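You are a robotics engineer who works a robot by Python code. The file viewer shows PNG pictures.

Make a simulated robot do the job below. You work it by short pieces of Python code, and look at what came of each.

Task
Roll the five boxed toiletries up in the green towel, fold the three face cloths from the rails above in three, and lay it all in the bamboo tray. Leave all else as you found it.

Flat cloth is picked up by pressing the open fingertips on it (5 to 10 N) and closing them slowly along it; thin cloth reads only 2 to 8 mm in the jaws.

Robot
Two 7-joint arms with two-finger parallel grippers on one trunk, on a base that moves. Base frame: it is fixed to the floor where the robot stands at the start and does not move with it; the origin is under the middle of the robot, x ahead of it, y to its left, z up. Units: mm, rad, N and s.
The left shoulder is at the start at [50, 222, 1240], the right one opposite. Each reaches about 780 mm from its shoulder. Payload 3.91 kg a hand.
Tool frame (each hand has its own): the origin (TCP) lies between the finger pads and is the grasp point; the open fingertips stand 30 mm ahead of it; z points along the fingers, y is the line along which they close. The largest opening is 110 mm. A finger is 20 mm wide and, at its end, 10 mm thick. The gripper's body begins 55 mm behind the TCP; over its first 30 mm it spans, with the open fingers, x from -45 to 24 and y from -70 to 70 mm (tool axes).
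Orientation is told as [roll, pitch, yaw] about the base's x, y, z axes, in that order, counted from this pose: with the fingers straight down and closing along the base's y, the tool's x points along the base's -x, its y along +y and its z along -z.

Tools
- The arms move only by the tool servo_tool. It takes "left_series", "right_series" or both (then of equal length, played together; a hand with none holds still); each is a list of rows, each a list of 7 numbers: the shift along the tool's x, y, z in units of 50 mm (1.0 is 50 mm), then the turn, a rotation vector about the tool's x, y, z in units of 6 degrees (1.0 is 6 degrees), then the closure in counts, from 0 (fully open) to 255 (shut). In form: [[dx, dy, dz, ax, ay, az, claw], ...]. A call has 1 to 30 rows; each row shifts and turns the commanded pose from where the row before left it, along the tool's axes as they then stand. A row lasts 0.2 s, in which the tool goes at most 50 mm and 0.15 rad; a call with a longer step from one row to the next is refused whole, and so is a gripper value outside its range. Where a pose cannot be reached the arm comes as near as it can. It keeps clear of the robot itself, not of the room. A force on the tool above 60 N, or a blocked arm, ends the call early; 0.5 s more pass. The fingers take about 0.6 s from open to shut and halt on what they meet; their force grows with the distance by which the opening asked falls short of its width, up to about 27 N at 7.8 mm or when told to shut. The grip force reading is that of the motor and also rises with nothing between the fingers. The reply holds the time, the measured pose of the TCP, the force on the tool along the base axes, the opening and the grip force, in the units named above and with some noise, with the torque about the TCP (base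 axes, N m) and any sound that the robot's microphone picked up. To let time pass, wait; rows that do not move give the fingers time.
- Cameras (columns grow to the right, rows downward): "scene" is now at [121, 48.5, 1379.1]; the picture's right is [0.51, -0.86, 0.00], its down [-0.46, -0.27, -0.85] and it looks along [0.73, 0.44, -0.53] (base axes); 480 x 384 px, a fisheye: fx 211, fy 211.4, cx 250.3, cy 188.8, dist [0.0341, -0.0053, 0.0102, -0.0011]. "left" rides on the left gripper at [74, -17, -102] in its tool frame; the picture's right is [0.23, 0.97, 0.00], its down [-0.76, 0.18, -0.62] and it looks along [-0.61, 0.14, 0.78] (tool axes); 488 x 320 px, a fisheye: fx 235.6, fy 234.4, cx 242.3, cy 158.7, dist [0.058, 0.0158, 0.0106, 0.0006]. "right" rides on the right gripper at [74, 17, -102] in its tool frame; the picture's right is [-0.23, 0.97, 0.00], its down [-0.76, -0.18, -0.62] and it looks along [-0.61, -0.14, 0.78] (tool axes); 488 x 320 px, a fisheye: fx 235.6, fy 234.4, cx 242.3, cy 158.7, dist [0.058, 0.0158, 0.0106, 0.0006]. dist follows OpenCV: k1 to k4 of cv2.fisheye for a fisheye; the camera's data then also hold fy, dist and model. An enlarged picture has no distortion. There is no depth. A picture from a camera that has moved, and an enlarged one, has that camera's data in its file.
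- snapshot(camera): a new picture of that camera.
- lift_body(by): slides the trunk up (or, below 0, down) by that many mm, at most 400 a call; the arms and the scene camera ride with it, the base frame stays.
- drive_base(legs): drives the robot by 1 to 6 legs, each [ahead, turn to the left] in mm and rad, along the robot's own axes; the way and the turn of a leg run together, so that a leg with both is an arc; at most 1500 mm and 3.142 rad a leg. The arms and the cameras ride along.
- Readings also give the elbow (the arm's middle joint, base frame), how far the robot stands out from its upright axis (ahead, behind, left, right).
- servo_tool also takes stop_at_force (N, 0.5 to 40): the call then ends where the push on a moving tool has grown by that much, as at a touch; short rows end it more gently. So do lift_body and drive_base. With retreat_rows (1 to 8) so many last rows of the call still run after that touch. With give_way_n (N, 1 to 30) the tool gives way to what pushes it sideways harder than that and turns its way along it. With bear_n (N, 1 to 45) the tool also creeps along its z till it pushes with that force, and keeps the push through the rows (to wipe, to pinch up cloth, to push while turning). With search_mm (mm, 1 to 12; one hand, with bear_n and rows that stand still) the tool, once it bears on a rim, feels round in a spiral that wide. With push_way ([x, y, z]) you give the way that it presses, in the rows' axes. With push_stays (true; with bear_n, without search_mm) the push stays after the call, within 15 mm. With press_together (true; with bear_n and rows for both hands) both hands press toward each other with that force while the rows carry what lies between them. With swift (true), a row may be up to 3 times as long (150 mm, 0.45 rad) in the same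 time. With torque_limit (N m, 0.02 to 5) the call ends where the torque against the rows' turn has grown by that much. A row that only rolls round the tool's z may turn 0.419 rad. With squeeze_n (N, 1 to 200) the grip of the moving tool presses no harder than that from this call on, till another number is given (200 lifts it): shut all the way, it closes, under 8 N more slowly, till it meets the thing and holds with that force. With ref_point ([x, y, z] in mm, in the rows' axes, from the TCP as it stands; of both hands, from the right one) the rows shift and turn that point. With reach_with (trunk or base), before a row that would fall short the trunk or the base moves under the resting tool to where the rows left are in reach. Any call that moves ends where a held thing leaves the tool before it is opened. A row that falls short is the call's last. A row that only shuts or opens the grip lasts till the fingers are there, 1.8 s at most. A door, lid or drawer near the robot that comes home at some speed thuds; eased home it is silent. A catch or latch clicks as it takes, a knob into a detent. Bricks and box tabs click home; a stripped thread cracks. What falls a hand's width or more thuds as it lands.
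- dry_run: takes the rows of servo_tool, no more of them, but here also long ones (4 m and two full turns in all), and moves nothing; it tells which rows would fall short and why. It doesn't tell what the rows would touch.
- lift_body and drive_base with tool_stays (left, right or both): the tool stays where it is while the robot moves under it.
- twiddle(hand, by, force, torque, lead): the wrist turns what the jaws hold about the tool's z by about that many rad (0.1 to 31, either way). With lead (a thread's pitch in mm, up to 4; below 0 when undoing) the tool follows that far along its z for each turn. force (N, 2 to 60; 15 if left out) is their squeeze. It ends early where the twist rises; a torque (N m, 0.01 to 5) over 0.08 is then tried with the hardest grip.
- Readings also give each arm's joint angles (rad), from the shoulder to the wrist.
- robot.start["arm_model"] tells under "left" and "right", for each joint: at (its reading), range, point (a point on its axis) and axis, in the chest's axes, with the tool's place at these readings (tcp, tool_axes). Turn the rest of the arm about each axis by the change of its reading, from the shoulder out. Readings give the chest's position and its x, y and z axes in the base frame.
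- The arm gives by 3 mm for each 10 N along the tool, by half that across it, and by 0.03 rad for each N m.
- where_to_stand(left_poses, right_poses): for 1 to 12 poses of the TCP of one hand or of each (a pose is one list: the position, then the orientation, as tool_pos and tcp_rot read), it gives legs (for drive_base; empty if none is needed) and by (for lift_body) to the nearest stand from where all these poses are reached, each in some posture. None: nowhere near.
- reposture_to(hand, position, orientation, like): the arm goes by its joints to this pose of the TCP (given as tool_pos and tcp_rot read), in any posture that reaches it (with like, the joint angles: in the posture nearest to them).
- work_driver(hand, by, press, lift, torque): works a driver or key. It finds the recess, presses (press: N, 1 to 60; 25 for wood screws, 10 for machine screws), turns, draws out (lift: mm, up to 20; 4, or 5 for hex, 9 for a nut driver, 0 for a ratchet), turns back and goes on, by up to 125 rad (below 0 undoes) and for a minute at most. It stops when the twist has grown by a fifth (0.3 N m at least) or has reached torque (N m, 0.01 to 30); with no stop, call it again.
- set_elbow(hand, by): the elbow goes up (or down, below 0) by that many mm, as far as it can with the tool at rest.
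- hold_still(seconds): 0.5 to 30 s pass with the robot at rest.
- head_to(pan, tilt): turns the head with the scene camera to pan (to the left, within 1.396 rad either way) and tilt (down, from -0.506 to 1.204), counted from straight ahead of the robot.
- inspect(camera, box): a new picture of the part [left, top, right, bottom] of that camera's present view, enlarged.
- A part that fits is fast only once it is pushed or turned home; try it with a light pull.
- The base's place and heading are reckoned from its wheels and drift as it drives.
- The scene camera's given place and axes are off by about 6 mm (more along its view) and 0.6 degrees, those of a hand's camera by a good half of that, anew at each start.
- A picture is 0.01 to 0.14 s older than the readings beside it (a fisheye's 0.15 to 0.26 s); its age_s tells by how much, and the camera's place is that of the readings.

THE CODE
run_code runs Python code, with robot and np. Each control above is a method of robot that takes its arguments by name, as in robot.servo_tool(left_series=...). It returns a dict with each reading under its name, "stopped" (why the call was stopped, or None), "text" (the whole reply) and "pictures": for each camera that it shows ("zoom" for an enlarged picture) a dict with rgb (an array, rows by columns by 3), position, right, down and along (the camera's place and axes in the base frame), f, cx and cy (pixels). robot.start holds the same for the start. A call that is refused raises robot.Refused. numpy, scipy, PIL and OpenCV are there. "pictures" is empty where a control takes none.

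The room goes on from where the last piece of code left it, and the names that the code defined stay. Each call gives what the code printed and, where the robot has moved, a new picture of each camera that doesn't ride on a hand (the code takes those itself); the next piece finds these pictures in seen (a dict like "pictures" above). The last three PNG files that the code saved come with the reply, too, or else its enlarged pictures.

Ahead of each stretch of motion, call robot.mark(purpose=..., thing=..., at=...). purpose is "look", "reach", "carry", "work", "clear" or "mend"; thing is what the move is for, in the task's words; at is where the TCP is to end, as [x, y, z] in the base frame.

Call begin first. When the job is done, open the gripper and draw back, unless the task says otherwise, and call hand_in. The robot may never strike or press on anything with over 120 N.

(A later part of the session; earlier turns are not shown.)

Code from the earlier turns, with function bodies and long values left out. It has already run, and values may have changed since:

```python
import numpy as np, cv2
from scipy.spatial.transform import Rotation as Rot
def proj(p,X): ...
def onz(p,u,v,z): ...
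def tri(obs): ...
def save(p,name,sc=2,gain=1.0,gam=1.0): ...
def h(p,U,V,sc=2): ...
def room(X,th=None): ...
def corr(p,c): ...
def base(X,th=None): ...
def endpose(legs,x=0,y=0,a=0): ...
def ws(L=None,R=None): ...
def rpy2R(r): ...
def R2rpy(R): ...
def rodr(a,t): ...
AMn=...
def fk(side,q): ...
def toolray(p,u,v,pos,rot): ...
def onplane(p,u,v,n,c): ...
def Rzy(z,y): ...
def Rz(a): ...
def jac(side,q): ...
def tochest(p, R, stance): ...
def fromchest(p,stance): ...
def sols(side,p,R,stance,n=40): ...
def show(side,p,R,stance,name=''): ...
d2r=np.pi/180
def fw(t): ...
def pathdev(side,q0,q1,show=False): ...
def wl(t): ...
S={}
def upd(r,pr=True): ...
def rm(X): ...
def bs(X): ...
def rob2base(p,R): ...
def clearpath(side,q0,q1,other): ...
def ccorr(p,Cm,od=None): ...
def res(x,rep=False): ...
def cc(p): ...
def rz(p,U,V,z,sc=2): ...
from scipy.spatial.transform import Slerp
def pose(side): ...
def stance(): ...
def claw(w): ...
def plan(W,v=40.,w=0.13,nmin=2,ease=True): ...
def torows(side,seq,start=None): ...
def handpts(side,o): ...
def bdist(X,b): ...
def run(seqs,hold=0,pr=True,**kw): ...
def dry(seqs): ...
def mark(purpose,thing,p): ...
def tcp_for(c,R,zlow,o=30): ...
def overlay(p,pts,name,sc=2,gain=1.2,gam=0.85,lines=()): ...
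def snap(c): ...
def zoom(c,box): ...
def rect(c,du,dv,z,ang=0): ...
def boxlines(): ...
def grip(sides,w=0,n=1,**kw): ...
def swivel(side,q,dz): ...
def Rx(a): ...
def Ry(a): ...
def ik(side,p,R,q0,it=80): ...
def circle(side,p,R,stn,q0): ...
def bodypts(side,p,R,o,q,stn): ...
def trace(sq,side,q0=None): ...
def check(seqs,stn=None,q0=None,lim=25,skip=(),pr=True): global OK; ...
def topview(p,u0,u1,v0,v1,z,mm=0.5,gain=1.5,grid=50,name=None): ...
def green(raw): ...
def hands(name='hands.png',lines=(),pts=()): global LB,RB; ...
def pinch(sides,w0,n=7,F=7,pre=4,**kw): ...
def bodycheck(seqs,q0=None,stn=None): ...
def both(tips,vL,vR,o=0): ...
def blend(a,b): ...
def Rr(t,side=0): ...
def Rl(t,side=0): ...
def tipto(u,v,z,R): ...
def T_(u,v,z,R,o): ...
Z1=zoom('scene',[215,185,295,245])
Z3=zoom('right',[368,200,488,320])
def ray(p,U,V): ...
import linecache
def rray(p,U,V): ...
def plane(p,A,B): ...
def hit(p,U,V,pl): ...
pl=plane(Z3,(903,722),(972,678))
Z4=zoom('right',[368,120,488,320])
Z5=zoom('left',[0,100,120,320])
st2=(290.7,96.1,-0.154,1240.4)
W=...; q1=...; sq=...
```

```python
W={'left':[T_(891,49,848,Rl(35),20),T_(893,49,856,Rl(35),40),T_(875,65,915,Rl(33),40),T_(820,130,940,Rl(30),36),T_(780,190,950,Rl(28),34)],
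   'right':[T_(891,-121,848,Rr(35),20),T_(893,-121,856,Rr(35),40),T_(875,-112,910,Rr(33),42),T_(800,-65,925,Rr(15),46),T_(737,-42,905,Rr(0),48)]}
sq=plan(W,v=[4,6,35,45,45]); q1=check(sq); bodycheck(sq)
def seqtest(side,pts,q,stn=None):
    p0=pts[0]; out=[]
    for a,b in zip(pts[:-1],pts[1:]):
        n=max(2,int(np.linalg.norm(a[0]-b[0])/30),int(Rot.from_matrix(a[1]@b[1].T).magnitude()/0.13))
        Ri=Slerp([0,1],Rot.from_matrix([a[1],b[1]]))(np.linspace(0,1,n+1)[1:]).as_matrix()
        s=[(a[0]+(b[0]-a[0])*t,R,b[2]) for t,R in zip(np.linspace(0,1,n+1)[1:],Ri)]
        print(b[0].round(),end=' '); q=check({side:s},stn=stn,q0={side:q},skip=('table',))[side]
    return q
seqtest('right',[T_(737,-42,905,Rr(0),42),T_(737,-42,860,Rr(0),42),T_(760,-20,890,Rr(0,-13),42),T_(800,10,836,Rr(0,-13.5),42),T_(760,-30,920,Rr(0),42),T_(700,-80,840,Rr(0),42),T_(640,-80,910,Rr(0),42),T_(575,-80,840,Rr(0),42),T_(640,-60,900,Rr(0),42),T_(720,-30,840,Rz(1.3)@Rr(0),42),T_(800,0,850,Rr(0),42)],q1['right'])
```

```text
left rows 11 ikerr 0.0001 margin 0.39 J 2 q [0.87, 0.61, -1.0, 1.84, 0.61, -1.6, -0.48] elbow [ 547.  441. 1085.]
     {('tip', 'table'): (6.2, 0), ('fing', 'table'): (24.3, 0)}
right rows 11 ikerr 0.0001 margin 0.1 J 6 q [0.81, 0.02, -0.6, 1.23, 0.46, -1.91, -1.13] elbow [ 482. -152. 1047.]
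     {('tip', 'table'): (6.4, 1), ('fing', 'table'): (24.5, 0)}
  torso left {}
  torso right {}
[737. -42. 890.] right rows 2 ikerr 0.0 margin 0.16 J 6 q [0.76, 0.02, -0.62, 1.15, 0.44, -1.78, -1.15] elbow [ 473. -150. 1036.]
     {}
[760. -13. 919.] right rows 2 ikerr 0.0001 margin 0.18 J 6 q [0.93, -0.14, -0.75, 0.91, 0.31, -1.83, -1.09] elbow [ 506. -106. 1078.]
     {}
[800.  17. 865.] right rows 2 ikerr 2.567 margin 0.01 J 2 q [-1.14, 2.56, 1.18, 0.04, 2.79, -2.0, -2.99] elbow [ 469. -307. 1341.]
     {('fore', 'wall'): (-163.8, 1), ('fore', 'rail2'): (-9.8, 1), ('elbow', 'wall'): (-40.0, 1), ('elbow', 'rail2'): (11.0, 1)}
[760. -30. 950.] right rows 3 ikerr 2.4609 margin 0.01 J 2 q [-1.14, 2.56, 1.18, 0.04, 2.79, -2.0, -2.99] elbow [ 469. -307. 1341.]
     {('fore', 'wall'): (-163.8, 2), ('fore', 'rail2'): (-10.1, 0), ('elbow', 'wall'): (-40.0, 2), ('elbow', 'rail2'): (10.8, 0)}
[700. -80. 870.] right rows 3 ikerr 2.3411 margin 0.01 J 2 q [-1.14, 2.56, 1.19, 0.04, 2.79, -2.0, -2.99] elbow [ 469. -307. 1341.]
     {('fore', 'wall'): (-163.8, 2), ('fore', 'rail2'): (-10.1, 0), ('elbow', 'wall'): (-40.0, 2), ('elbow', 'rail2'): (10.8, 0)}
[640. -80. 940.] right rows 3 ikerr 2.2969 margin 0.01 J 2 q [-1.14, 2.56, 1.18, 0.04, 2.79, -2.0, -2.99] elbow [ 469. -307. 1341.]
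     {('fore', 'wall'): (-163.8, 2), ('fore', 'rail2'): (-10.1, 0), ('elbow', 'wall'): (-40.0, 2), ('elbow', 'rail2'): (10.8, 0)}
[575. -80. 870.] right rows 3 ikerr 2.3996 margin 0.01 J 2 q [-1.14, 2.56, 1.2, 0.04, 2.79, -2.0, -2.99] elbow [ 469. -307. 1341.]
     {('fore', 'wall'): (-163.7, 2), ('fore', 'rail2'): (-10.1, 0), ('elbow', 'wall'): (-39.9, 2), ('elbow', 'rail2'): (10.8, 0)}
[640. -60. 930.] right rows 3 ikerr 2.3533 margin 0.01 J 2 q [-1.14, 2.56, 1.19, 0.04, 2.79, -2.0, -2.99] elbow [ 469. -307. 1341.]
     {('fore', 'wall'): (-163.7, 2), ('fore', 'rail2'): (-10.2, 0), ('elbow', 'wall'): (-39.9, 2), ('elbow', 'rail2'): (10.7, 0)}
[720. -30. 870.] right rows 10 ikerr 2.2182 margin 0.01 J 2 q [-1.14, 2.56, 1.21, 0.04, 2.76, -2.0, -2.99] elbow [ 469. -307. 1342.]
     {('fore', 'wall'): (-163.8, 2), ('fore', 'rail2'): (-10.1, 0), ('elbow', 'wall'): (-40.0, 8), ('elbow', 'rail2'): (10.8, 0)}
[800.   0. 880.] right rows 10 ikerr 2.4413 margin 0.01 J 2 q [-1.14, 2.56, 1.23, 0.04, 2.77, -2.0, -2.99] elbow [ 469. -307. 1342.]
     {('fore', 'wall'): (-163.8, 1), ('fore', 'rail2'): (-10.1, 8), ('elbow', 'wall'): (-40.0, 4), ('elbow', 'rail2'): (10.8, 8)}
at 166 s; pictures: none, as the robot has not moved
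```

```python
for du in (35,55):
    print('=====',du)
    st2=(241.3+du*np.cos(.154),103.8-du*np.sin(.154),-0.154,1240.4); a,b=du*np.cos(.154),-du*np.sin(.154)
    W={'left':[T_(891,49,848,Rl(35),20),T_(893,49,856,Rl(35),40),T_(875,65,915,Rl(33),40),T_(800,130,940,Rl(30),36),T_(740,190,950,Rl(28),34)],
       'right':[T_(891,-121,848,Rr(35),20),T_(893,-121,856,Rr(35),40),T_(875,-112,910,Rr(33),42),T_(780,-65,925,Rr(18,5),46),T_(737-a,-50-b,905,Rr(8,11),48)]}
    sq=plan(W,v=[4,6,35,45,45]); q1=check(sq)
    seqtest('right',[T_(737,-50,905,Rr(8,11),42),T_(737,-42,860,Rr(0,13.5),42),T_(765,-20,875,Rr(0,3),42),T_(800,12,836,Rr(0,0),42),T_(790,0,890,Rr(0),42),T_(700,-80,890,Rr(0),42),T_(700,-80,840,Rr(0),42),T_(640,-80,900,Rr(15),42),T_(575,-80,840,Rr(20),42),T_(640,-60,890,Rr(15),42),T_(720,-30,840,Rz(1.3)@Rr(0),42),T_(800,0,850,Rr(0),42)],q1['right'],st2)
```

```text
===== 35
left rows 11 ikerr 0.0001 margin 0.34 J 6 q [0.81, 0.65, -1.01, 2.0, 0.58, -1.66, -0.39] elbow [ 535.  452. 1079.]
     {('tip', 'table'): (6.2, 0), ('fing', 'table'): (24.3, 0)}
right rows 11 ikerr 0.0001 margin 0.1 J 6 q [0.52, 0.01, -0.35, 1.61, 0.37, -1.91, -1.24] elbow [ 420. -146.  992.]
     {('tip', 'table'): (6.4, 1), ('fing', 'table'): (24.5, 0)}
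[737. -49. 889.] right rows 2 ikerr 0.0 margin 0.13 J 6 q [0.55, -0.01, -0.33, 1.38, 0.41, -1.85, -1.3] elbow [ 463. -145.  997.]
     {}
[765. -22. 905.] right rows 2 ikerr 0.0001 margin 0.15 J 6 q [0.7, -0.11, -0.46, 1.21, 0.28, -1.86, -1.22] elbow [ 499. -120. 1026.]
     {}
[800.  12. 866.] right rows 2 ikerr 0.0 margin 0.16 J 2 q [0.85, -0.24, -0.5, 0.75, 0.23, -1.61, -1.21] elbow [ 528.  -85. 1065.]
     {}
[790.   0. 920.] right rows 2 ikerr 0.0 margin 0.18 J 6 q [0.83, -0.19, -0.49, 1.01, 0.24, -1.82, -1.2] elbow [ 524. -100. 1057.]
     {}
[700. -80. 920.] right rows 4 ikerr 0.0 margin 0.1 J 6 q [0.7, 0.32, -0.77, 1.62, 0.71, -1.91, -0.92] elbow [ 472. -237. 1029.]
     {('fore', 'cream'): (1.9, 3), ('elbow', 'cream'): (22.7, 2), ('elbow', 'wall'): (20.0, 3)}
[700. -80. 870.] right rows 2 ikerr 0.0 margin 0.17 J 6 q [0.64, 0.31, -0.81, 1.53, 0.66, -1.77, -0.96] elbow [ 459. -234. 1018.]
     {('fore', 'cream'): (6.8, 0), ('elbow', 'wall'): (22.5, 0)}
[632. -80. 929.] right rows 2 ikerr 0.0 margin 0.19 J 6 q [0.47, 0.5, -0.8, 2.12, 0.54, -1.82, -0.76] elbow [ 402. -279. 1008.]
     {('elbow', 'wall'): (21.1, 0)}
[565. -80. 868.] right rows 3 ikerr 0.0001 margin 0.26 J 6 q [0.19, 0.65, -0.91, 2.25, 0.28, -1.58, -0.66] elbow [ 323. -304. 1001.]
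     {}
[632. -60. 919.] right rows 2 ikerr 0.0 margin 0.19 J 6 q [0.46, 0.45, -0.84, 2.08, 0.49, -1.82, -0.74] elbow [ 405. -263. 1000.]
     {}
[720. -30. 870.] right rows 10 ikerr 0.0 margin 0.22 J 6 q [0.86, 0.27, -1.13, 1.39, 0.87, -1.62, -2.08] elbow [ 506. -224. 1057.]
     {('elbow', 'wall'): (5.2, 5), ('fore', 'cream'): (-4.0, 8), ('elbow', 'cream'): (-0.3, 9)}
[800.   0. 880.] right rows 10 ikerr 0.0 margin 0.34 J 2 q [0.96, -0.07, -0.9, 0.83, 0.67, -1.58, -1.05] elbow [ 544. -132. 1082.]
     {('fore', 'cream'): (6.5, 0), ('elbow', 'cream'): (-1.1, 0)}
===== 55
left rows 11 ikerr 0.0001 margin 0.34 J 6 q [0.81, 0.65, -1.01, 2.0, 0.58, -1.66, -0.39] elbow [ 535.  452. 1079.]
     {('tip', 'table'): (6.2, 0), ('fing', 'table'): (24.3, 0)}
right rows 11 ikerr 0.0001 margin 0.1 J 6 q [0.49, 0.09, -0.42, 1.7, 0.46, -1.91, -1.14] elbow [ 409. -167.  988.]
     {('tip', 'table'): (6.4, 1), ('fing', 'table'): (24.5, 0)}
[737. -49. 889.] right rows 2 ikerr 0.0 margin 0.13 J 6 q [0.52, 0.06, -0.42, 1.48, 0.51, -1.85, -1.21] elbow [ 470. -167.  991.]
     {}
[765. -22. 905.] right rows 2 ikerr 0.0 margin 0.12 J 6 q [0.67, -0.04, -0.55, 1.32, 0.37, -1.89, -1.13] elbow [ 509. -140. 1017.]
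     {}
[800.  12. 866.] right rows 2 ikerr 0.0001 margin 0.22 J 6 q [0.79, -0.17, -0.61, 0.92, 0.31, -1.67, -1.14] elbow [ 536. -104. 1046.]
     {}
[790.   0. 920.] right rows 2 ikerr 0.0001 margin 0.14 J 6 q [0.78, -0.13, -0.58, 1.15, 0.33, -1.87, -1.11] elbow [ 535. -118. 1044.]
     {}
[700. -80. 920.] right rows 4 ikerr 0.0 margin 0.1 J 6 q [0.68, 0.36, -0.82, 1.71, 0.76, -1.91, -0.85] elbow [ 483. -252. 1029.]
     {('fore', 'cream'): (-12.2, 3), ('elbow', 'cream'): (5.9, 2), ('elbow', 'wall'): (3.7, 3)}
[700. -80. 870.] right rows 2 ikerr 0.0 margin 0.17 J 6 q [0.62, 0.36, -0.86, 1.62, 0.7, -1.77, -0.89] elbow [ 470. -249. 1017.]
     {('fore', 'cream'): (-6.9, 0), ('elbow', 'wall'): (5.2, 0)}
[632. -80. 929.] right rows 2 ikerr 0.0 margin 0.19 J 6 q [0.46, 0.55, -0.85, 2.18, 0.56, -1.81, -0.68] elbow [ 416. -293. 1013.]
     {('fore', 'cream'): (20.5, 0), ('elbow', 'wall'): (1.7, 0), ('fore', 'wall'): (19.7, 1)}
[565. -80. 868.] right rows 3 ikerr 0.0001 margin 0.21 J 4 q [0.2, 0.7, -0.98, 2.3, 0.25, -1.57, -0.58] elbow [ 340. -318. 1009.]
     {}
[632. -60. 919.] right rows 2 ikerr 0.0 margin 0.19 J 6 q [0.46, 0.49, -0.89, 2.15, 0.5, -1.82, -0.67] elbow [ 420. -277. 1003.]
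     {('elbow', 'wall'): (17.4, 1)}
[720. -30. 870.] right rows 10 ikerr 0.0 margin 0.22 J 6 q [0.86, 0.31, -1.17, 1.48, 0.89, -1.63, -2.01] elbow [ 520. -239. 1057.]
     {('elbow', 'wall'): (-12.6, 4), ('fore', 'cream'): (-19.0, 7), ('elbow', 'cream'): (-15.5, 9), ('elbow', 'rail'): (24.9, 9)}
[800.   0. 880.] right rows 10 ikerr 0.0 margin 0.36 J 6 q [0.92, -0.01, -0.94, 0.99, 0.69, -1.63, -0.98] elbow [ 554. -151. 1069.]
     {('fore', 'cream'): (-5.9, 0), ('elbow', 'cream'): (-19.0, 1)}
at 166 s; pictures: none, as the robot has not moved
```

```python
def rayx(a,b):
    (o1,d1),(o2,d2)=a,b; A=np.stack([d1,-d2],1); t=np.linalg.lstsq(A,o2-o1,rcond=None)[0]; p1,p2=o1+t[0]*d1,o2+t[1]*d2; return (p1+p2)/2,np.linalg.norm(p1-p2)
def curvex(p1,pt,p2,curve):
    c=np.array(curve,float); t=np.linspace(0,len(c)-1,200); c=np.stack([np.interp(t,range(len(c)),c[:,i]) for i in(0,1)],1)
    r1=rray(p1,*pt); return min((rayx(r1,rray(p2,*q)) for q in c),key=lambda x:x[1])
cv=[(0,683),(50,657),(100,640),(200,612),(300,598),(370,604),(430,605),(540,570),(650,553)]
for pt in [(195,450),(170,570),(130,660),(85,760),(57,860),(62,960)]: print('edge',curvex(Z5,pt,Z1,cv))
print('comb near-left top',rayx(rray(Z5,145,945),rray(Z1,106,598)),'bottom',rayx(rray(Z5,157,835),rray(Z1,101,628)))
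print('soap corner',rayx(rray(Z5,415,618),rray(Z1,80,610)))
print('cap end',[rz(Z5,U,V,z) for U,V in [(100,782),(245,790)] for z in(848,855)])
```

```text
edge (array([737.66,  19.2 , 837.01]), np.float64(7.883816581426792))
edge (array([733.44,  15.43, 847.6 ]), np.float64(0.10847216761648529))
edge (array([729.73,  10.07, 854.43]), np.float64(0.0017775904401237934))
edge (array([725.81,   4.39, 861.42]), np.float64(0.003837982903289484))
edge (array([721.74,  -3.56, 867.18]), np.float64(0.05814548057300904))
edge (array([717.41, -16.37, 872.16]), np.float64(0.253439113629014))
comb near-left top (array([726.08, -10.81, 877.08]), np.float64(0.6208563494610129)) bottom (array([725.81,  -8.48, 866.32]), np.float64(0.23230372915448472))
soap corner (array([745.25,  -7.63, 850.08]), np.float64(0.3260278144534874))
cap end [array([711.6 , -22.19, 848.  ]), array([718.24, -11.12, 855.  ]), array([716.62, -39.21, 848.  ]), array([722.87, -26.84, 855.  ])]
at 166 s; pictures: none, as the robot has not moved
```

```python
dth=-0.45; b0=np.array([241.35,103.8,0])
def pre(p,R): return (b0+Rz(-dth)@(p-b0),Rz(-dth)@R)
pL,RL=pre(tipto(737,-8,925,Rl(5)),Rl(5))
W={'left':[T_(891,49,848,Rl(35),20),T_(893,49,856,Rl(35),40),T_(878,62,912,Rl(32),40),(tipto(810,140,930,Rl(20)),Rz(0.2)@Rl(20),38),(pL,RL,38)],
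   'right':[T_(891,-121,848,Rr(35),20),T_(893,-121,856,Rr(35),40),T_(878,-116,910,Rr(37),40),T_(760,-92,922,Rr(42),36),T_(640,-70,915,Rr(45),34)]}
sq=plan(W,v=[4,6,35,45,45]); q1=check(sq); bodycheck(sq); ok1=OK
for a in (-0.1,-0.2,-0.3,-0.45):
    st2=(241.35,103.8,-0.154+a,1240.4)
    check({s_:[(b0+Rz(a)@(sq[s_][-1][0]-b0),Rz(a)@sq[s_][-1][1],36)] for s_ in sq},stn=st2,q0=q1); ok1&=OK
seqtest('left',[T_(737,-8,925,Rl(5),38),T_(739,-25,868,Rl(0),38),T_(765,0,875,Rl(0,-12),42),T_(800,25,838,Rl(0,-13.5),42),T_(790,0,900,Rl(0),42),T_(700,-80,900,Rl(0),42),T_(700,-80,840,Rl(0),42),T_(640,-80,900,Rl(10),42),T_(575,-80,840,Rl(15),42),T_(640,-60,890,Rl(10),42),T_(720,-30,840,Rz(-1.3)@Rl(0),42),T_(800,0,850,Rl(0),42)],q1['left'],st2)
print(ok1,S['stands out'] if 'stands out' in S else [k for k in S if 'stand' in k])
```

```text
left rows 13 ikerr 0.0001 margin 0.14 J 6 q [0.79, 0.54, -0.79, 1.69, 0.84, -1.87, -0.21] elbow [ 541.  424. 1066.]
     {('tip', 'table'): (6.2, 0), ('fing', 'table'): (24.4, 0)}
right rows 13 ikerr 0.0001 margin 0.26 J 4 q [-0.11, 0.12, -0.42, 2.25, -0.15, -1.34, -1.29] elbow [ 237. -149.  944.]
     {('tip', 'table'): (6.4, 1), ('fing', 'table'): (24.5, 1)}
  torso left {}
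  torso right {'elbow': (39, 9), 'fore': (24, 12)}
left rows 1 ikerr 0.0001 margin 0.14 J 6 q [0.79, 0.54, -0.79, 1.69, 0.84, -1.87, -0.21] elbow [ 572.  392. 1066.]
     {}
right rows 1 ikerr 0.0001 margin 0.26 J 4 q [-0.11, 0.12, -0.42, 2.25, -0.15, -1.34, -1.29] elbow [ 212. -147.  944.]
     {}
left rows 1 ikerr 0.0001 margin 0.14 J 6 q [0.79, 0.54, -0.79, 1.69, 0.84, -1.87, -0.21] elbow [ 599.  358. 1066.]
     {}
right rows 1 ikerr 0.0001 margin 0.26 J 4 q [-0.11, 0.12, -0.42, 2.25, -0.15, -1.34, -1.29] elbow [ 187. -143.  944.]
     {}
left rows 1 ikerr 0.0001 margin 0.14 J 6 q [0.79, 0.54, -0.79, 1.69, 0.84, -1.87, -0.21] elbow [ 622.  321. 1066.]
     {}
right rows 1 ikerr 0.0001 margin 0.26 J 4 q [-0.11, 0.12, -0.42, 2.25, -0.15, -1.34, -1.29] elbow [ 163. -136.  944.]
     {}
left rows 1 ikerr 0.0001 margin 0.14 J 6 q [0.79, 0.54, -0.79, 1.69, 0.84, -1.87, -0.21] elbow [ 651.  262. 1066.]
     {}
right rows 1 ikerr 0.0001 margin 0.26 J 4 q [-0.11, 0.12, -0.42, 2.25, -0.15, -1.34, -1.29] elbow [ 128. -122.  944.]
     {}
[739. -25. 898.] left rows 2 ikerr 0.0 margin 0.2 J 6 q [0.77, 0.46, -0.83, 1.47, 0.83, -1.74, -0.3] elbow [ 640.  244. 1053.]
     {}
[765.   6. 904.] left rows 2 ikerr 0.0001 margin 0.36 J 6 q [0.65, 0.63, -0.68, 1.58, 0.94, -1.56, -0.41] elbow [ 636.  301. 1052.]
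     {}
[800.  32. 867.] left rows 2 ikerr 0.0 margin 0.52 J 6 q [0.62, 0.65, -0.66, 1.42, 0.97, -1.42, -0.57] elbow [ 632.  311. 1050.]
     {}
[790.   0. 930.] left rows 2 ikerr 0.0 margin 0.24 J 6 q [0.85, 0.53, -0.78, 1.39, 0.89, -1.77, -0.43] elbow [ 658.  253. 1077.]
     {}
[700. -80. 930.] left rows 4 ikerr 0.0 margin 0.17 J 6 q [0.84, 0.31, -0.87, 1.46, 0.81, -1.83, -0.18] elbow [ 637.  195. 1059.]
     {}
[700. -80. 870.] left rows 2 ikerr 0.0 margin 0.25 J 6 q [0.78, 0.3, -0.91, 1.35, 0.76, -1.68, -0.22] elbow [ 623.  198. 1042.]
     {}
[635. -80. 930.] left rows 2 ikerr 0.0 margin 0.1 J 6 q [0.76, 0.29, -0.99, 1.74, 0.64, -1.91, 0.06] elbow [ 620.  197. 1039.]
     {}
[567. -80. 869.] left rows 3 ikerr 0.0 margin 0.12 J 6 q [0.63, 0.23, -1.18, 1.77, 0.42, -1.85, 0.22] elbow [ 585.  197. 1008.]
     {}
[635. -60. 920.] left rows 2 ikerr 0.0001 margin 0.12 J 6 q [0.72, 0.36, -1.0, 1.8, 0.64, -1.89, 0.06] elbow [ 620.  219. 1034.]
     {}
[720. -30. 870.] left rows 10 ikerr 0.0 margin 0.17 J 6 q [0.89, 0.54, -1.15, 1.47, 1.0, -1.54, -1.45] elbow [ 660.  252. 1080.]
     {}
[800.   0. 880.] left rows 10 ikerr 0.0 margin 0.42 J 6 q [0.86, 0.53, -0.91, 1.25, 0.93, -1.59, -0.46] elbow [ 658.  251. 1077.]
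     {}
True [680.0, 290.0, 290.0, 290.0]
at 166 s; pictures: none, as the robot has not moved
```

```python
mark('clear','green towel',sq['left'][-1][0])
r=run(sq)
if not r['stopped']:
    mark('mend','boxed toiletries',tipto(737,-8,925,Rl(5)))
    upd(robot.drive_base(legs=[[0,dth]]))
print(stance())
Z1=zoom('scene',[90,150,240,300]); overlay(Z1,[],'z1.png',gain=1.4)
LB=snap('left'); overlay(LB,[],'l.png',gain=1.3)
```

```text
t=169.0 stopped=None base=[129.0, 226.2, 0.489] chest z=1240.0
left: p=[734.01 218.03 954.3 ] z=[0.08, 0.03, -1.0] y=[0.9, 0.43, 0.09] F=[-0.64 -1.52  0.9 ] open=37.3 gf=0.1 elbow=[ 545.  432. 1075.]
     q=[0.83, 0.57, -0.85, 1.69, 0.89, -1.83, -0.19]
right: p=[619.64 -70.39 937.5 ] z=[0.7, 0.0, -0.71] y=[-0.71, 0.01, -0.7] F=[ 0.36  0.98 -0.8 ] open=34.0 gf=0.1 elbow=[ 237. -142.  943.]
     q=[-0.11, 0.1, -0.4, 2.25, -0.15, -1.35, -1.32]
  | left joints allow a turn about the tool's z of: [2.967, -3.316] | right joints allow a turn about the tool's z of: [0.0, -3.665] | stops so far: 1
   err {'left': [0.1, 0.4, -0.6], 'right': [0.8, -0.4, 1.3]}
t=170.8 stopped=None base=[126.6, 226.5, 0.029] chest z=1240.0
left: p=[734.53 -11.27 954.6 ] z=[0.09, -0.0, -1.0] y=[1.0, -0.01, 0.09] F=[-1.8 -0.9  0.6] open=37.3 gf=0.1 elbow=[ 659.  263. 1075.]
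     q=[0.83, 0.58, -0.85, 1.69, 0.89, -1.83, -0.19]
right: p=[ 504.37 -219.57  937.4 ] z=[0.63, -0.31, -0.71] y=[-0.63, 0.32, -0.7] F=[ 0.06  0.58 -2.9 ] open=34.0 gf=0.0 elbow=[ 130. -115.  943.]
     q=[-0.11, 0.1, -0.4, 2.25, -0.15, -1.35, -1.32]
  | stops so far: 1
(np.float64(241.96792445608446), np.float64(103.98126530493178), -0.614, np.float64(1240.0))
at 171 s; pictures: scene, z1.png, l.png
```

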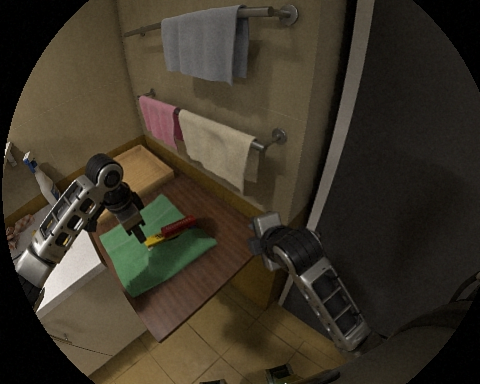

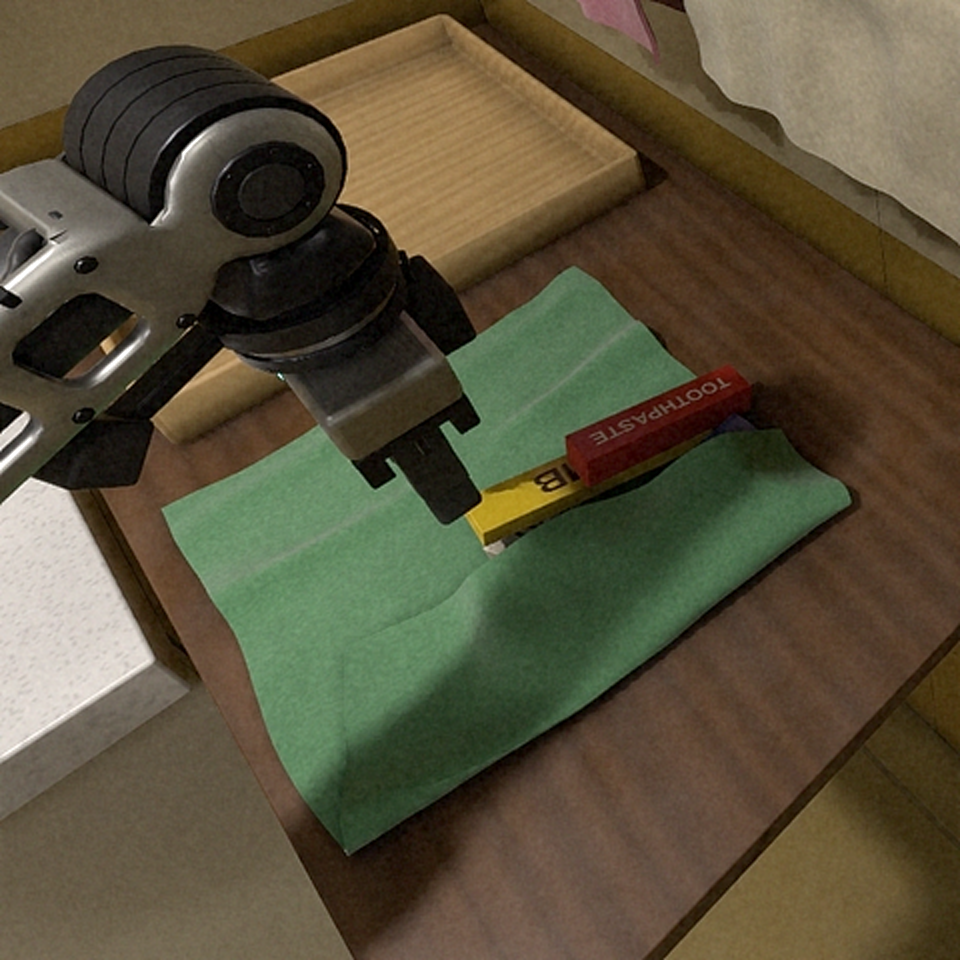

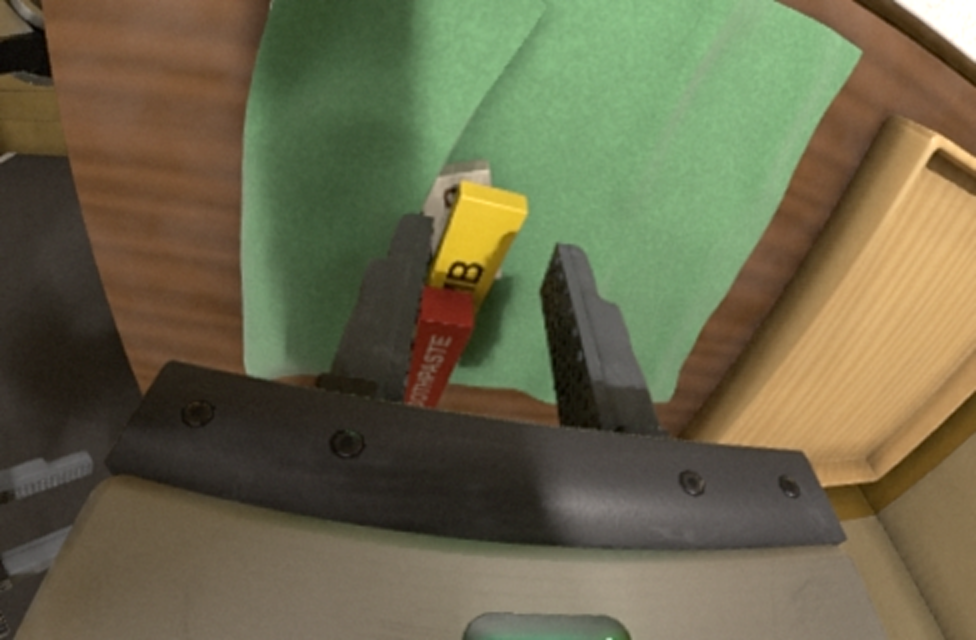

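```python
Z2=zoom('left',[190,70,290,210]); overlay(Z2,[],'z2.png',gain=1.3)
Z3=zoom('scene',[150,195,220,255]); overlay(Z3,[],'z3.png',gain=2.0)
print('far corners',rz(Z1,163,510,833),rz(Z1,572,267,833),rz(LB,860,52,833),rz(LB,672,400,833))
print('fold',rz(Z1,347,852,837),rz(Z1,852,495,840),'flap corner',rz(Z1,343,641,837))
print('table corner check',rz(Z1,352,958,830),rz(Z1,672,958,830))
```

```text
far corners [926.45 100.83 833.  ] [ 930.24 -174.55  833.  ] [926.08  99.43 833.  ] [ 932.38 -174.72  833.  ]
fold [654.52 106.15 837.  ] [ 617.76 -176.47  840.  ] flap corner [758.85  64.26 837.  ]
table corner check [615.06 123.73 830.  ] [508.77  31.58 830.  ]
at 171 s; pictures: z2.png, z3.png
```

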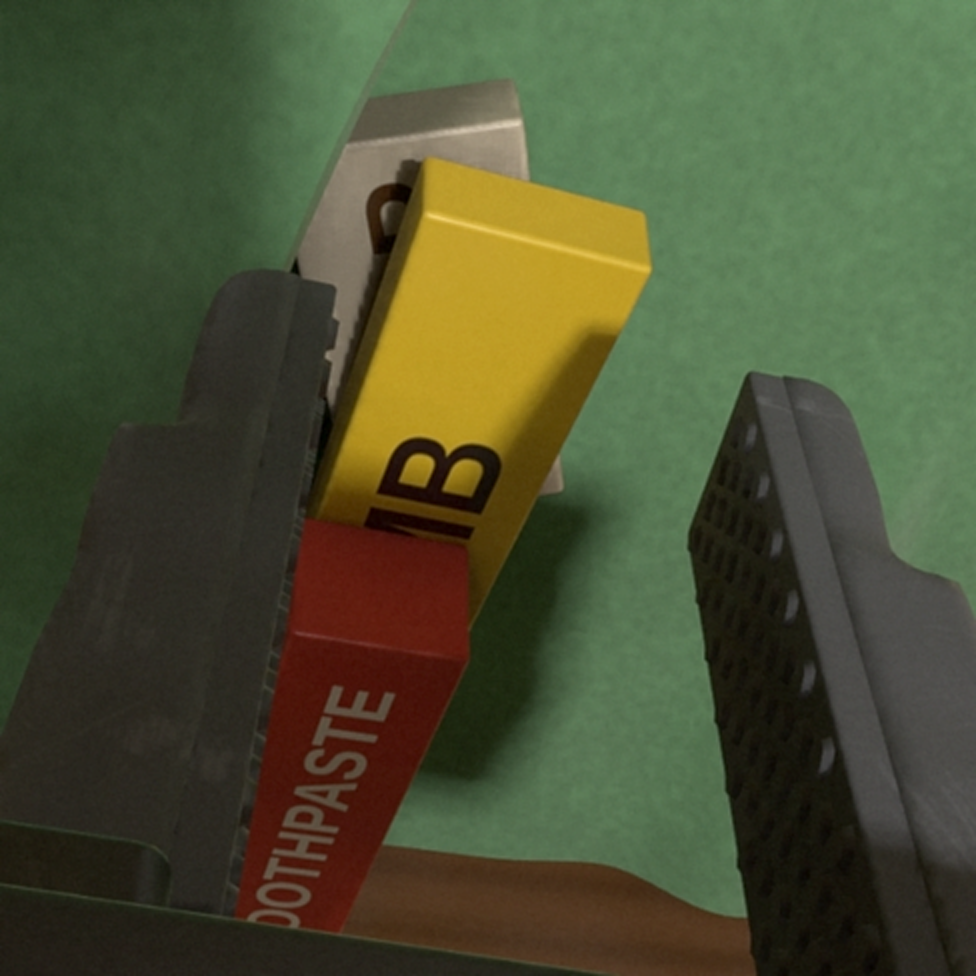

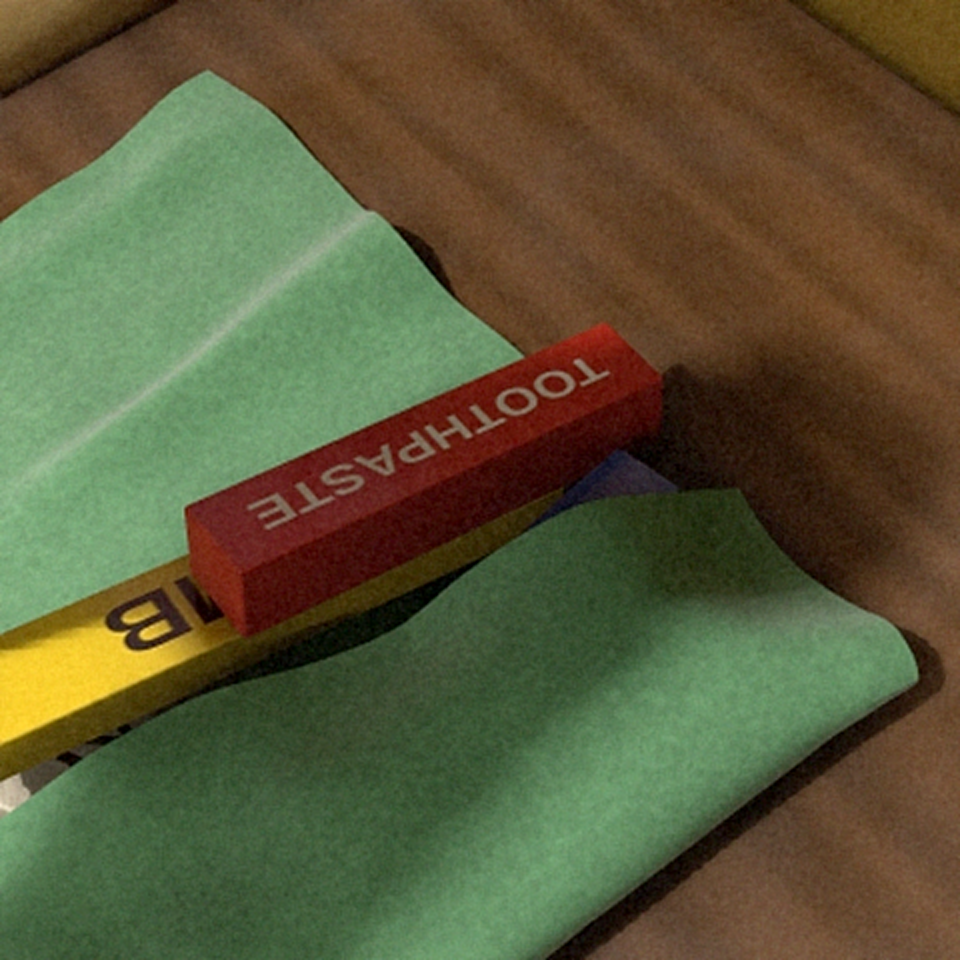

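```python
print('comb corners',rz(Z2,425,212,877.5),rz(Z2,651,270,877.5),' far edge',rz(Z2,472,625,863), 'near',rz(Z2,315,515,866))
print('tri paste',rayx(rray(Z2,293,631),rray(Z3,242,570)),rayx(rray(Z2,469,660),rray(Z3,186,508)))
print('tri comb',rayx(rray(Z2,425,212),rray(Z1,485,531)))
print('soap',rz(Z2,522,122,848),rz(Z2,345,145,848),rz(Z2,563,492,848))
print('paste right end',rz(Z3,603,324,862),rz(Z3,661,375,862))
```

```text
comb corners [730.58 -15.4  877.5 ] [759.7  -18.08 877.5 ]  far edge [752.2  -89.34 863.  ] near [724.61 -69.79 866.  ]
tri paste (array([722.64, -76.19, 885.22]), np.float64(0.04981944526114623)) (array([747.61, -77.39, 885.16]), np.float64(1.1477030520257918))
tri comb (array([730.86, -16.13, 876.71]), np.float64(0.7653519501965494))
soap [744.84 -13.54 848.  ] [721.81 -20.99 848.  ] [764.65 -71.99 848.  ]
paste right end [ 738.88 -181.53  862.  ] [ 714.64 -180.85  862.  ]
at 171 s; pictures: none, as the robot has not moved
```

```python
Rg=Rz(-6*d2r)@Rl(0)
sq=plan({'left':[T_(743,-31,895,Rg,36),T_(743.3,-33,866,Rg,36)]},v=[25,14]); check(sq)
if OK:
    mark('reach','comb box',sq['left'][-1][0]); r=run(sq,pr=False)
    grip(['left'],0,squeeze_n=18); print(S['left_opening'],S['left_gripper_force'],room(S['left_wrist_force']),pose('left')[0])
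    if 23<S['left_opening']<32:
        Rp=Rl(0,-13.5)
        sq=plan({'left':[T_(746,-30,880,Rz(-5*d2r)@Rl(0,-7),0),T_(768,0,882,Rp,0),T_(790,30,868,Rp,0),T_(793,35,848,Rp,0)]},v=[10,18,18,12],w=0.06); check(sq)
        if OK:
            mark('carry','comb and toothpaste boxes',tipto(793,35,839,Rp)); run(sq)
Z1=zoom('scene',[110,170,230,290]); overlay(Z1,[],'z1.png',gain=1.6)
LB=snap('left'); overlay(LB,[],'l.png',gain=1.3)
```

```text
left rows 6 ikerr 0.0 margin 0.2 J 6 q [0.82, 0.48, -0.9, 1.44, 0.89, -1.69, -0.38] elbow [ 651.  240. 1064.]
     {}
28.9 15.6 [0.12 0.66 1.9 ] [742.68 -33.25 896.4 ]
left rows 10 ikerr 0.0 margin 0.32 J 6 q [0.61, 0.74, -0.7, 1.51, 1.03, -1.41, -0.52] elbow [ 638.  330. 1061.]
     {('tip', 'table'): (15.7, 9)}
t=175.9 stopped=None base=[126.6, 226.5, 0.029] chest z=1240.0
left: p=[793.38  42.6  876.8 ] z=[-0.0, -0.23, -0.97] y=[1.0, 0.0, -0.0] F=[-0.1 -0.3  1.1] open=28.9 gf=15.6 elbow=[ 638.  329. 1061.]
     q=[0.61, 0.74, -0.69, 1.5, 1.03, -1.41, -0.52]
right: p=[ 504.27 -219.87  937.5 ] z=[0.63, -0.31, -0.71] y=[-0.63, 0.32, -0.7] F=[-0.2  0.4 -2.5] open=34.0 gf=0.0 elbow=[ 130. -115.  943.]
     q=[-0.11, 0.1, -0.4, 2.25, -0.15, -1.35, -1.32]
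  | left joints allow a turn about the tool's z of: [2.618, -4.538] | stops so far: 1
   err {'left': [0.4, 0.6, -0.4]}
at 176 s; pictures: scene, z1.png, l.png
```

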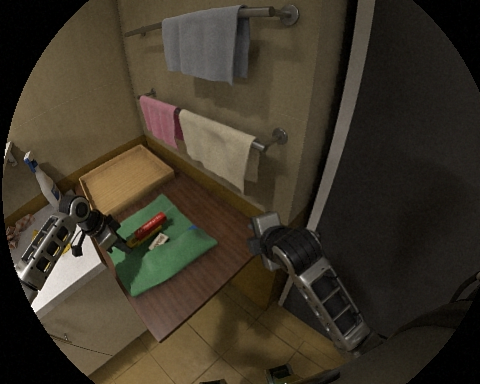

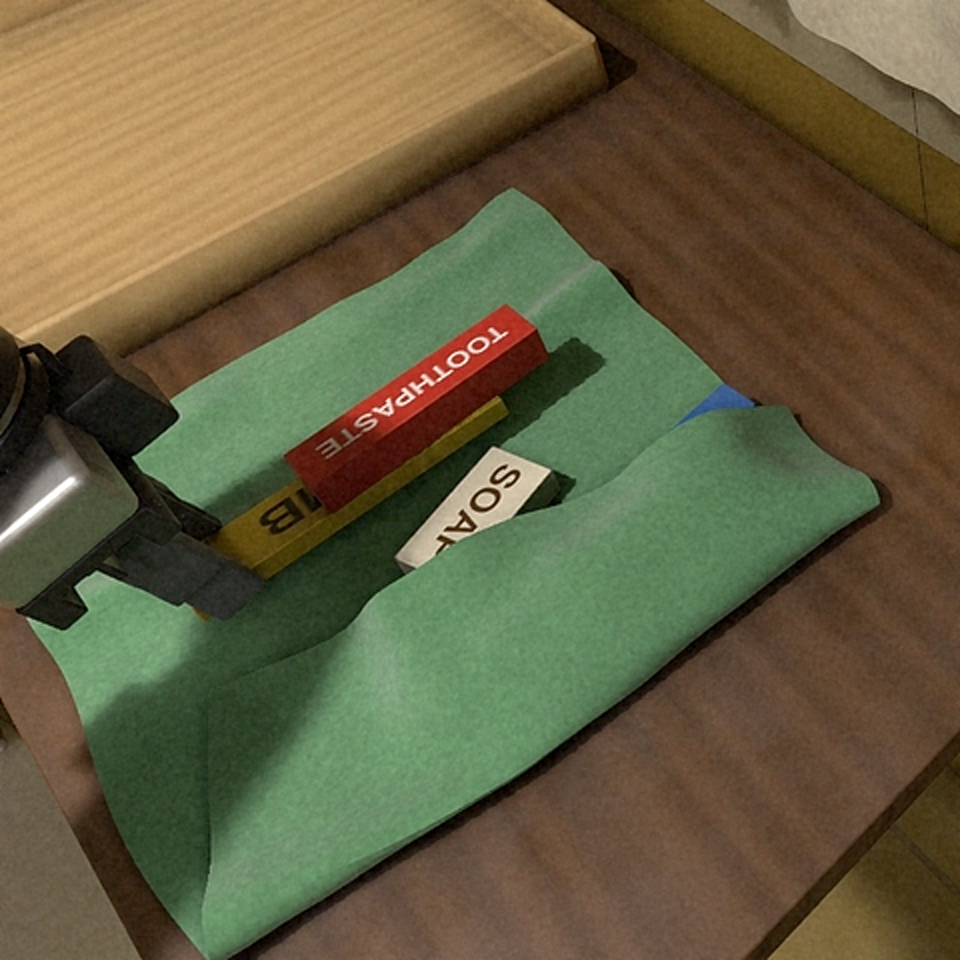

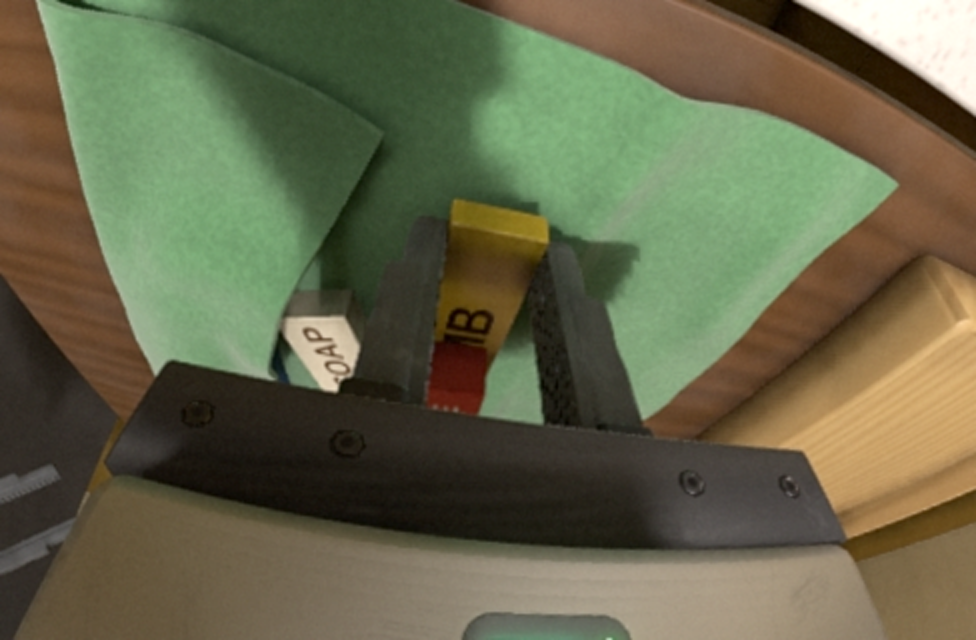

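```python
Z2=zoom('left',[110,120,200,210]); overlay(Z2,[],'z2.png',gain=2.5,gam=0.7)
print('soap',[rz(Z1,U,V,848) for U,V in [(396,557),(493,447),(552,470)]])
print('comb r end near top',rz(Z1,502,397,855),'paste',[rz(Z1,U,V,873) for U,V in [(285,457),(310,487),(506,304),(538,330)]])
```

```text
soap [array([745.65, -15.77, 848.  ]), array([765.03, -73.27, 848.  ]), array([733.61, -84.22, 848.  ])]
comb r end near top [781.17 -89.88 855.  ] paste [array([807.27,  -6.81, 873.  ]), array([784.26,  -6.85, 873.  ]), array([ 813.53, -117.4 ,  873.  ]), array([ 787.48, -118.61,  873.  ])]
at 176 s; pictures: z2.png
```

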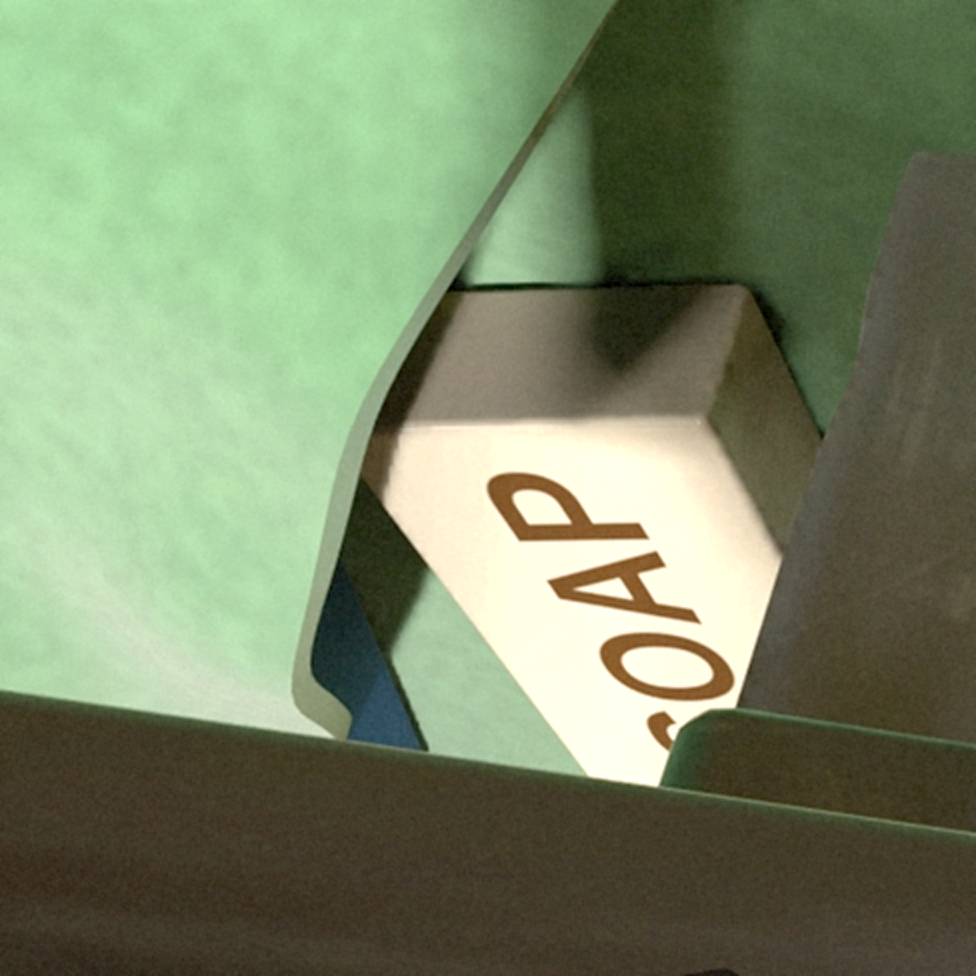

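```python
print('brush far bottom',[rz(Z2,U,V,833) for U,V in [(345,565),(425,748)]],'top r corner',rz(Z1,722,384,849),rz(Z1,755,403,849),rz(Z1,680,424,849))
print('soap',[rz(Z2,U,V,848) for U,V in [(705,418),(380,432),(590,778)]])
print('flap edge',[curvex(Z2,pt,Z1,[(210,683),(280,657),(345,625),(370,597),(410,570),(470,540),(555,507),(600,485),(680,425),(730,407)]) for pt in [(590,45),(470,250),(385,390),(335,560),(305,680)]])
Rp=Rl(0,-13.5)
sq=plan({'left':[T_(793,33,838.5,Rp,0)]},v=5); check(sq)
if OK:
    run(sq,pr=False); print(room(S['left_wrist_force']))
    grip(['left'],38)
Z1=zoom('scene',[110,170,230,290]); overlay(Z1,[],'z1.png',gain=1.6)
```

```text
brush far bottom [array([704.61, -71.31, 833.  ]), array([ 708.4 , -109.42,  833.  ])] top r corner [ 713.76 -164.84  849.  ] [ 692.9 -168.2  849. ] [ 709.83 -137.47  849.  ]
soap [array([746.18, -13.79, 848.  ]), array([719.06, -23.88, 848.  ]), array([733.11, -80.71, 848.  ])]
flap edge [(array([737.77,  21.6 , 843.48]), np.float64(0.25824474029879907)), (array([730.78,   7.42, 852.23]), np.float64(0.11843227134643441)), (array([726.46,  -0.27, 860.33]), np.float64(0.03820745665046929)), (array([721.74, -18.32, 864.33]), np.float64(0.049718240190197195)), (array([716.66, -37.53, 864.71]), np.float64(0.14911881726648082))]
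left rows 4 ikerr 0.0001 margin 0.6 J 6 q [0.6, 0.72, -0.7, 1.48, 1.02, -1.39, -0.53] elbow [ 636.  327. 1057.]
     {('tip', 'table'): (6.2, 3)}
[1.22 1.96 1.2 ]
at 178 s; pictures: scene, z1.png
```

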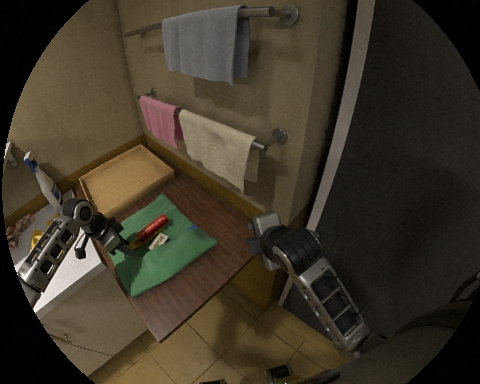

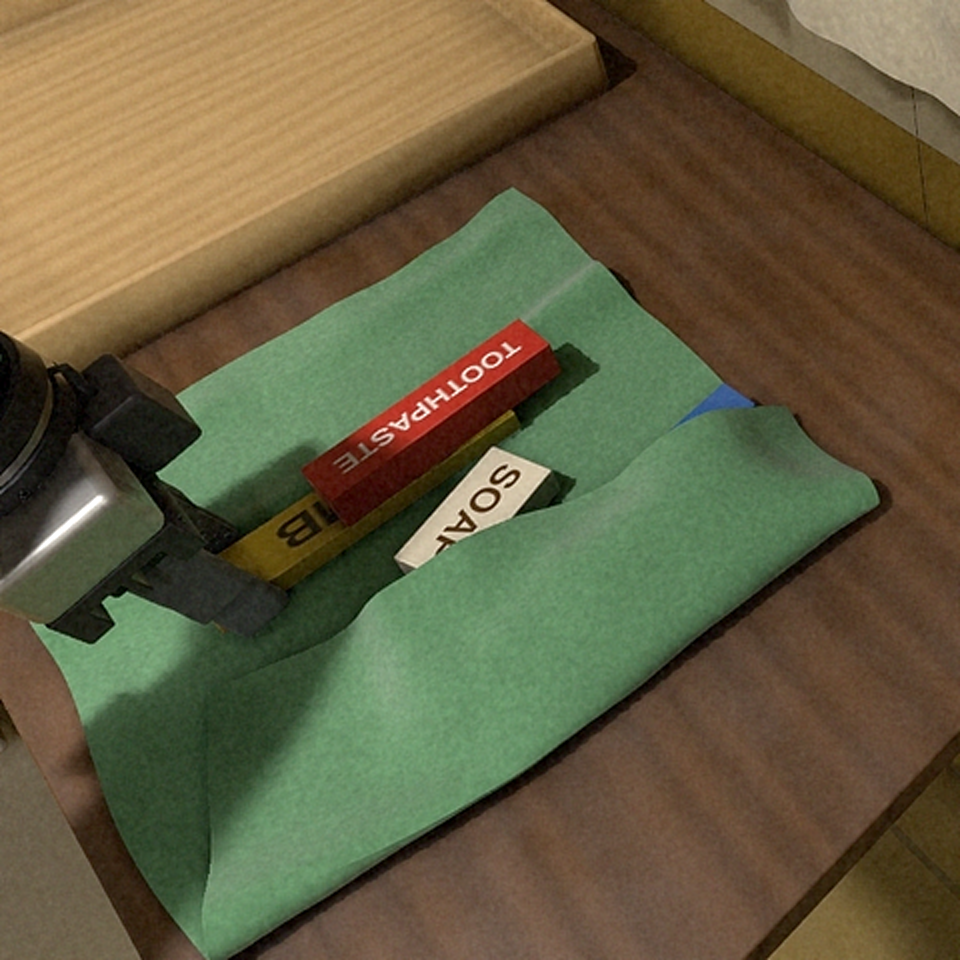

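```python
print('paste',[rz(Z1,U,V,863) for U,V in [(303,470),(330,500),(520,320),(555,348)]],'comb',rz(Z1,514,412,845))
Rs=Rz(18*d2r)@Rl(0)
sq=plan({'left':[T_(793,36,868,Rl(0,-11),40),T_(772,-5,885,Rz(0.12)@Rl(0,-5),42),T_(744,-52,876,Rs,42),T_(742,-55,858,Rs,42),T_(742,-55,839,Rs,42)]},v=[18,30,30,18,12],w=0.1); check(sq)
if OK:
    mark('reach','soap box',sq['left'][-1][0]); r=run(sq,pr=False)
    grip(['left'],0,squeeze_n=15); print(S['left_opening'],S['left_gripper_force'],room(S['left_wrist_force']),pose('left')[0])
    if 28<S['left_opening']<35:
        sq=plan({'left':[T_(744,-53,858,Rs,0),T_(765,-5,872,Rz(0.12)@Rl(0),0),T_(793,19,872,Rl(0),0),T_(795,19,860,Rl(0),0)]},v=[14,25,20,10],w=0.1); check(sq)
        if OK:
            mark('carry','soap box',tipto(795,18,852,Rl(0))); run(sq)
Z1=zoom('scene',[110,170,230,290]); overlay(Z1,[],'z1.png',gain=1.6)
LB=snap('left'); overlay(LB,[],'l.png',gain=1.3)
```

```text
paste [array([804.42,  -9.31, 863.  ]), array([780.72,  -9.88, 863.  ]), array([ 809.1 , -119.04,  863.  ]), array([ 780.92, -120.54,  863.  ])] comb [777.94 -90.95 845.  ]
left rows 10 ikerr 0.0001 margin 0.27 J 6 q [0.79, 0.38, -0.87, 1.31, 0.79, -1.65, -0.01] elbow [ 636.  214. 1050.]
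     {('tip', 'table'): (9.0, 9)}
33.2 13.7 [-0.22  0.04  0.8 ] [741.67 -54.11 868.7 ]
left rows 9 ikerr 0.0 margin 0.29 J 6 q [0.8, 0.59, -0.83, 1.37, 0.92, -1.64, -0.45] elbow [ 656.  272. 1071.]
     {('tip', 'table'): (15.3, 0)}
t=183.2 stopped=None base=[126.6, 226.5, 0.029] chest z=1240.0
left: p=[796.17  18.64 892.9 ] z=[0.01, -0.0, -1.0] y=[1.0, -0.0, 0.01] F=[0.82 1.26 3.1 ] open=33.5 gf=13.7 elbow=[ 656.  272. 1071.]
     q=[0.79, 0.6, -0.82, 1.38, 0.91, -1.65, -0.45]
right: p=[ 503.97 -219.77  937.4 ] z=[0.63, -0.31, -0.71] y=[-0.63, 0.32, -0.7] F=[ 0.9  0.7 -2.6] open=34.0 gf=0.1 elbow=[ 130. -115.  943.]
     q=[-0.11, 0.1, -0.4, 2.25, -0.15, -1.35, -1.32]
  | left joints allow a turn about the tool's z of: [2.618, -4.363] | stops so far: 1
   err {'left': [1.2, -0.4, 2.9]}
at 184 s; pictures: scene, z1.png, l.png
```

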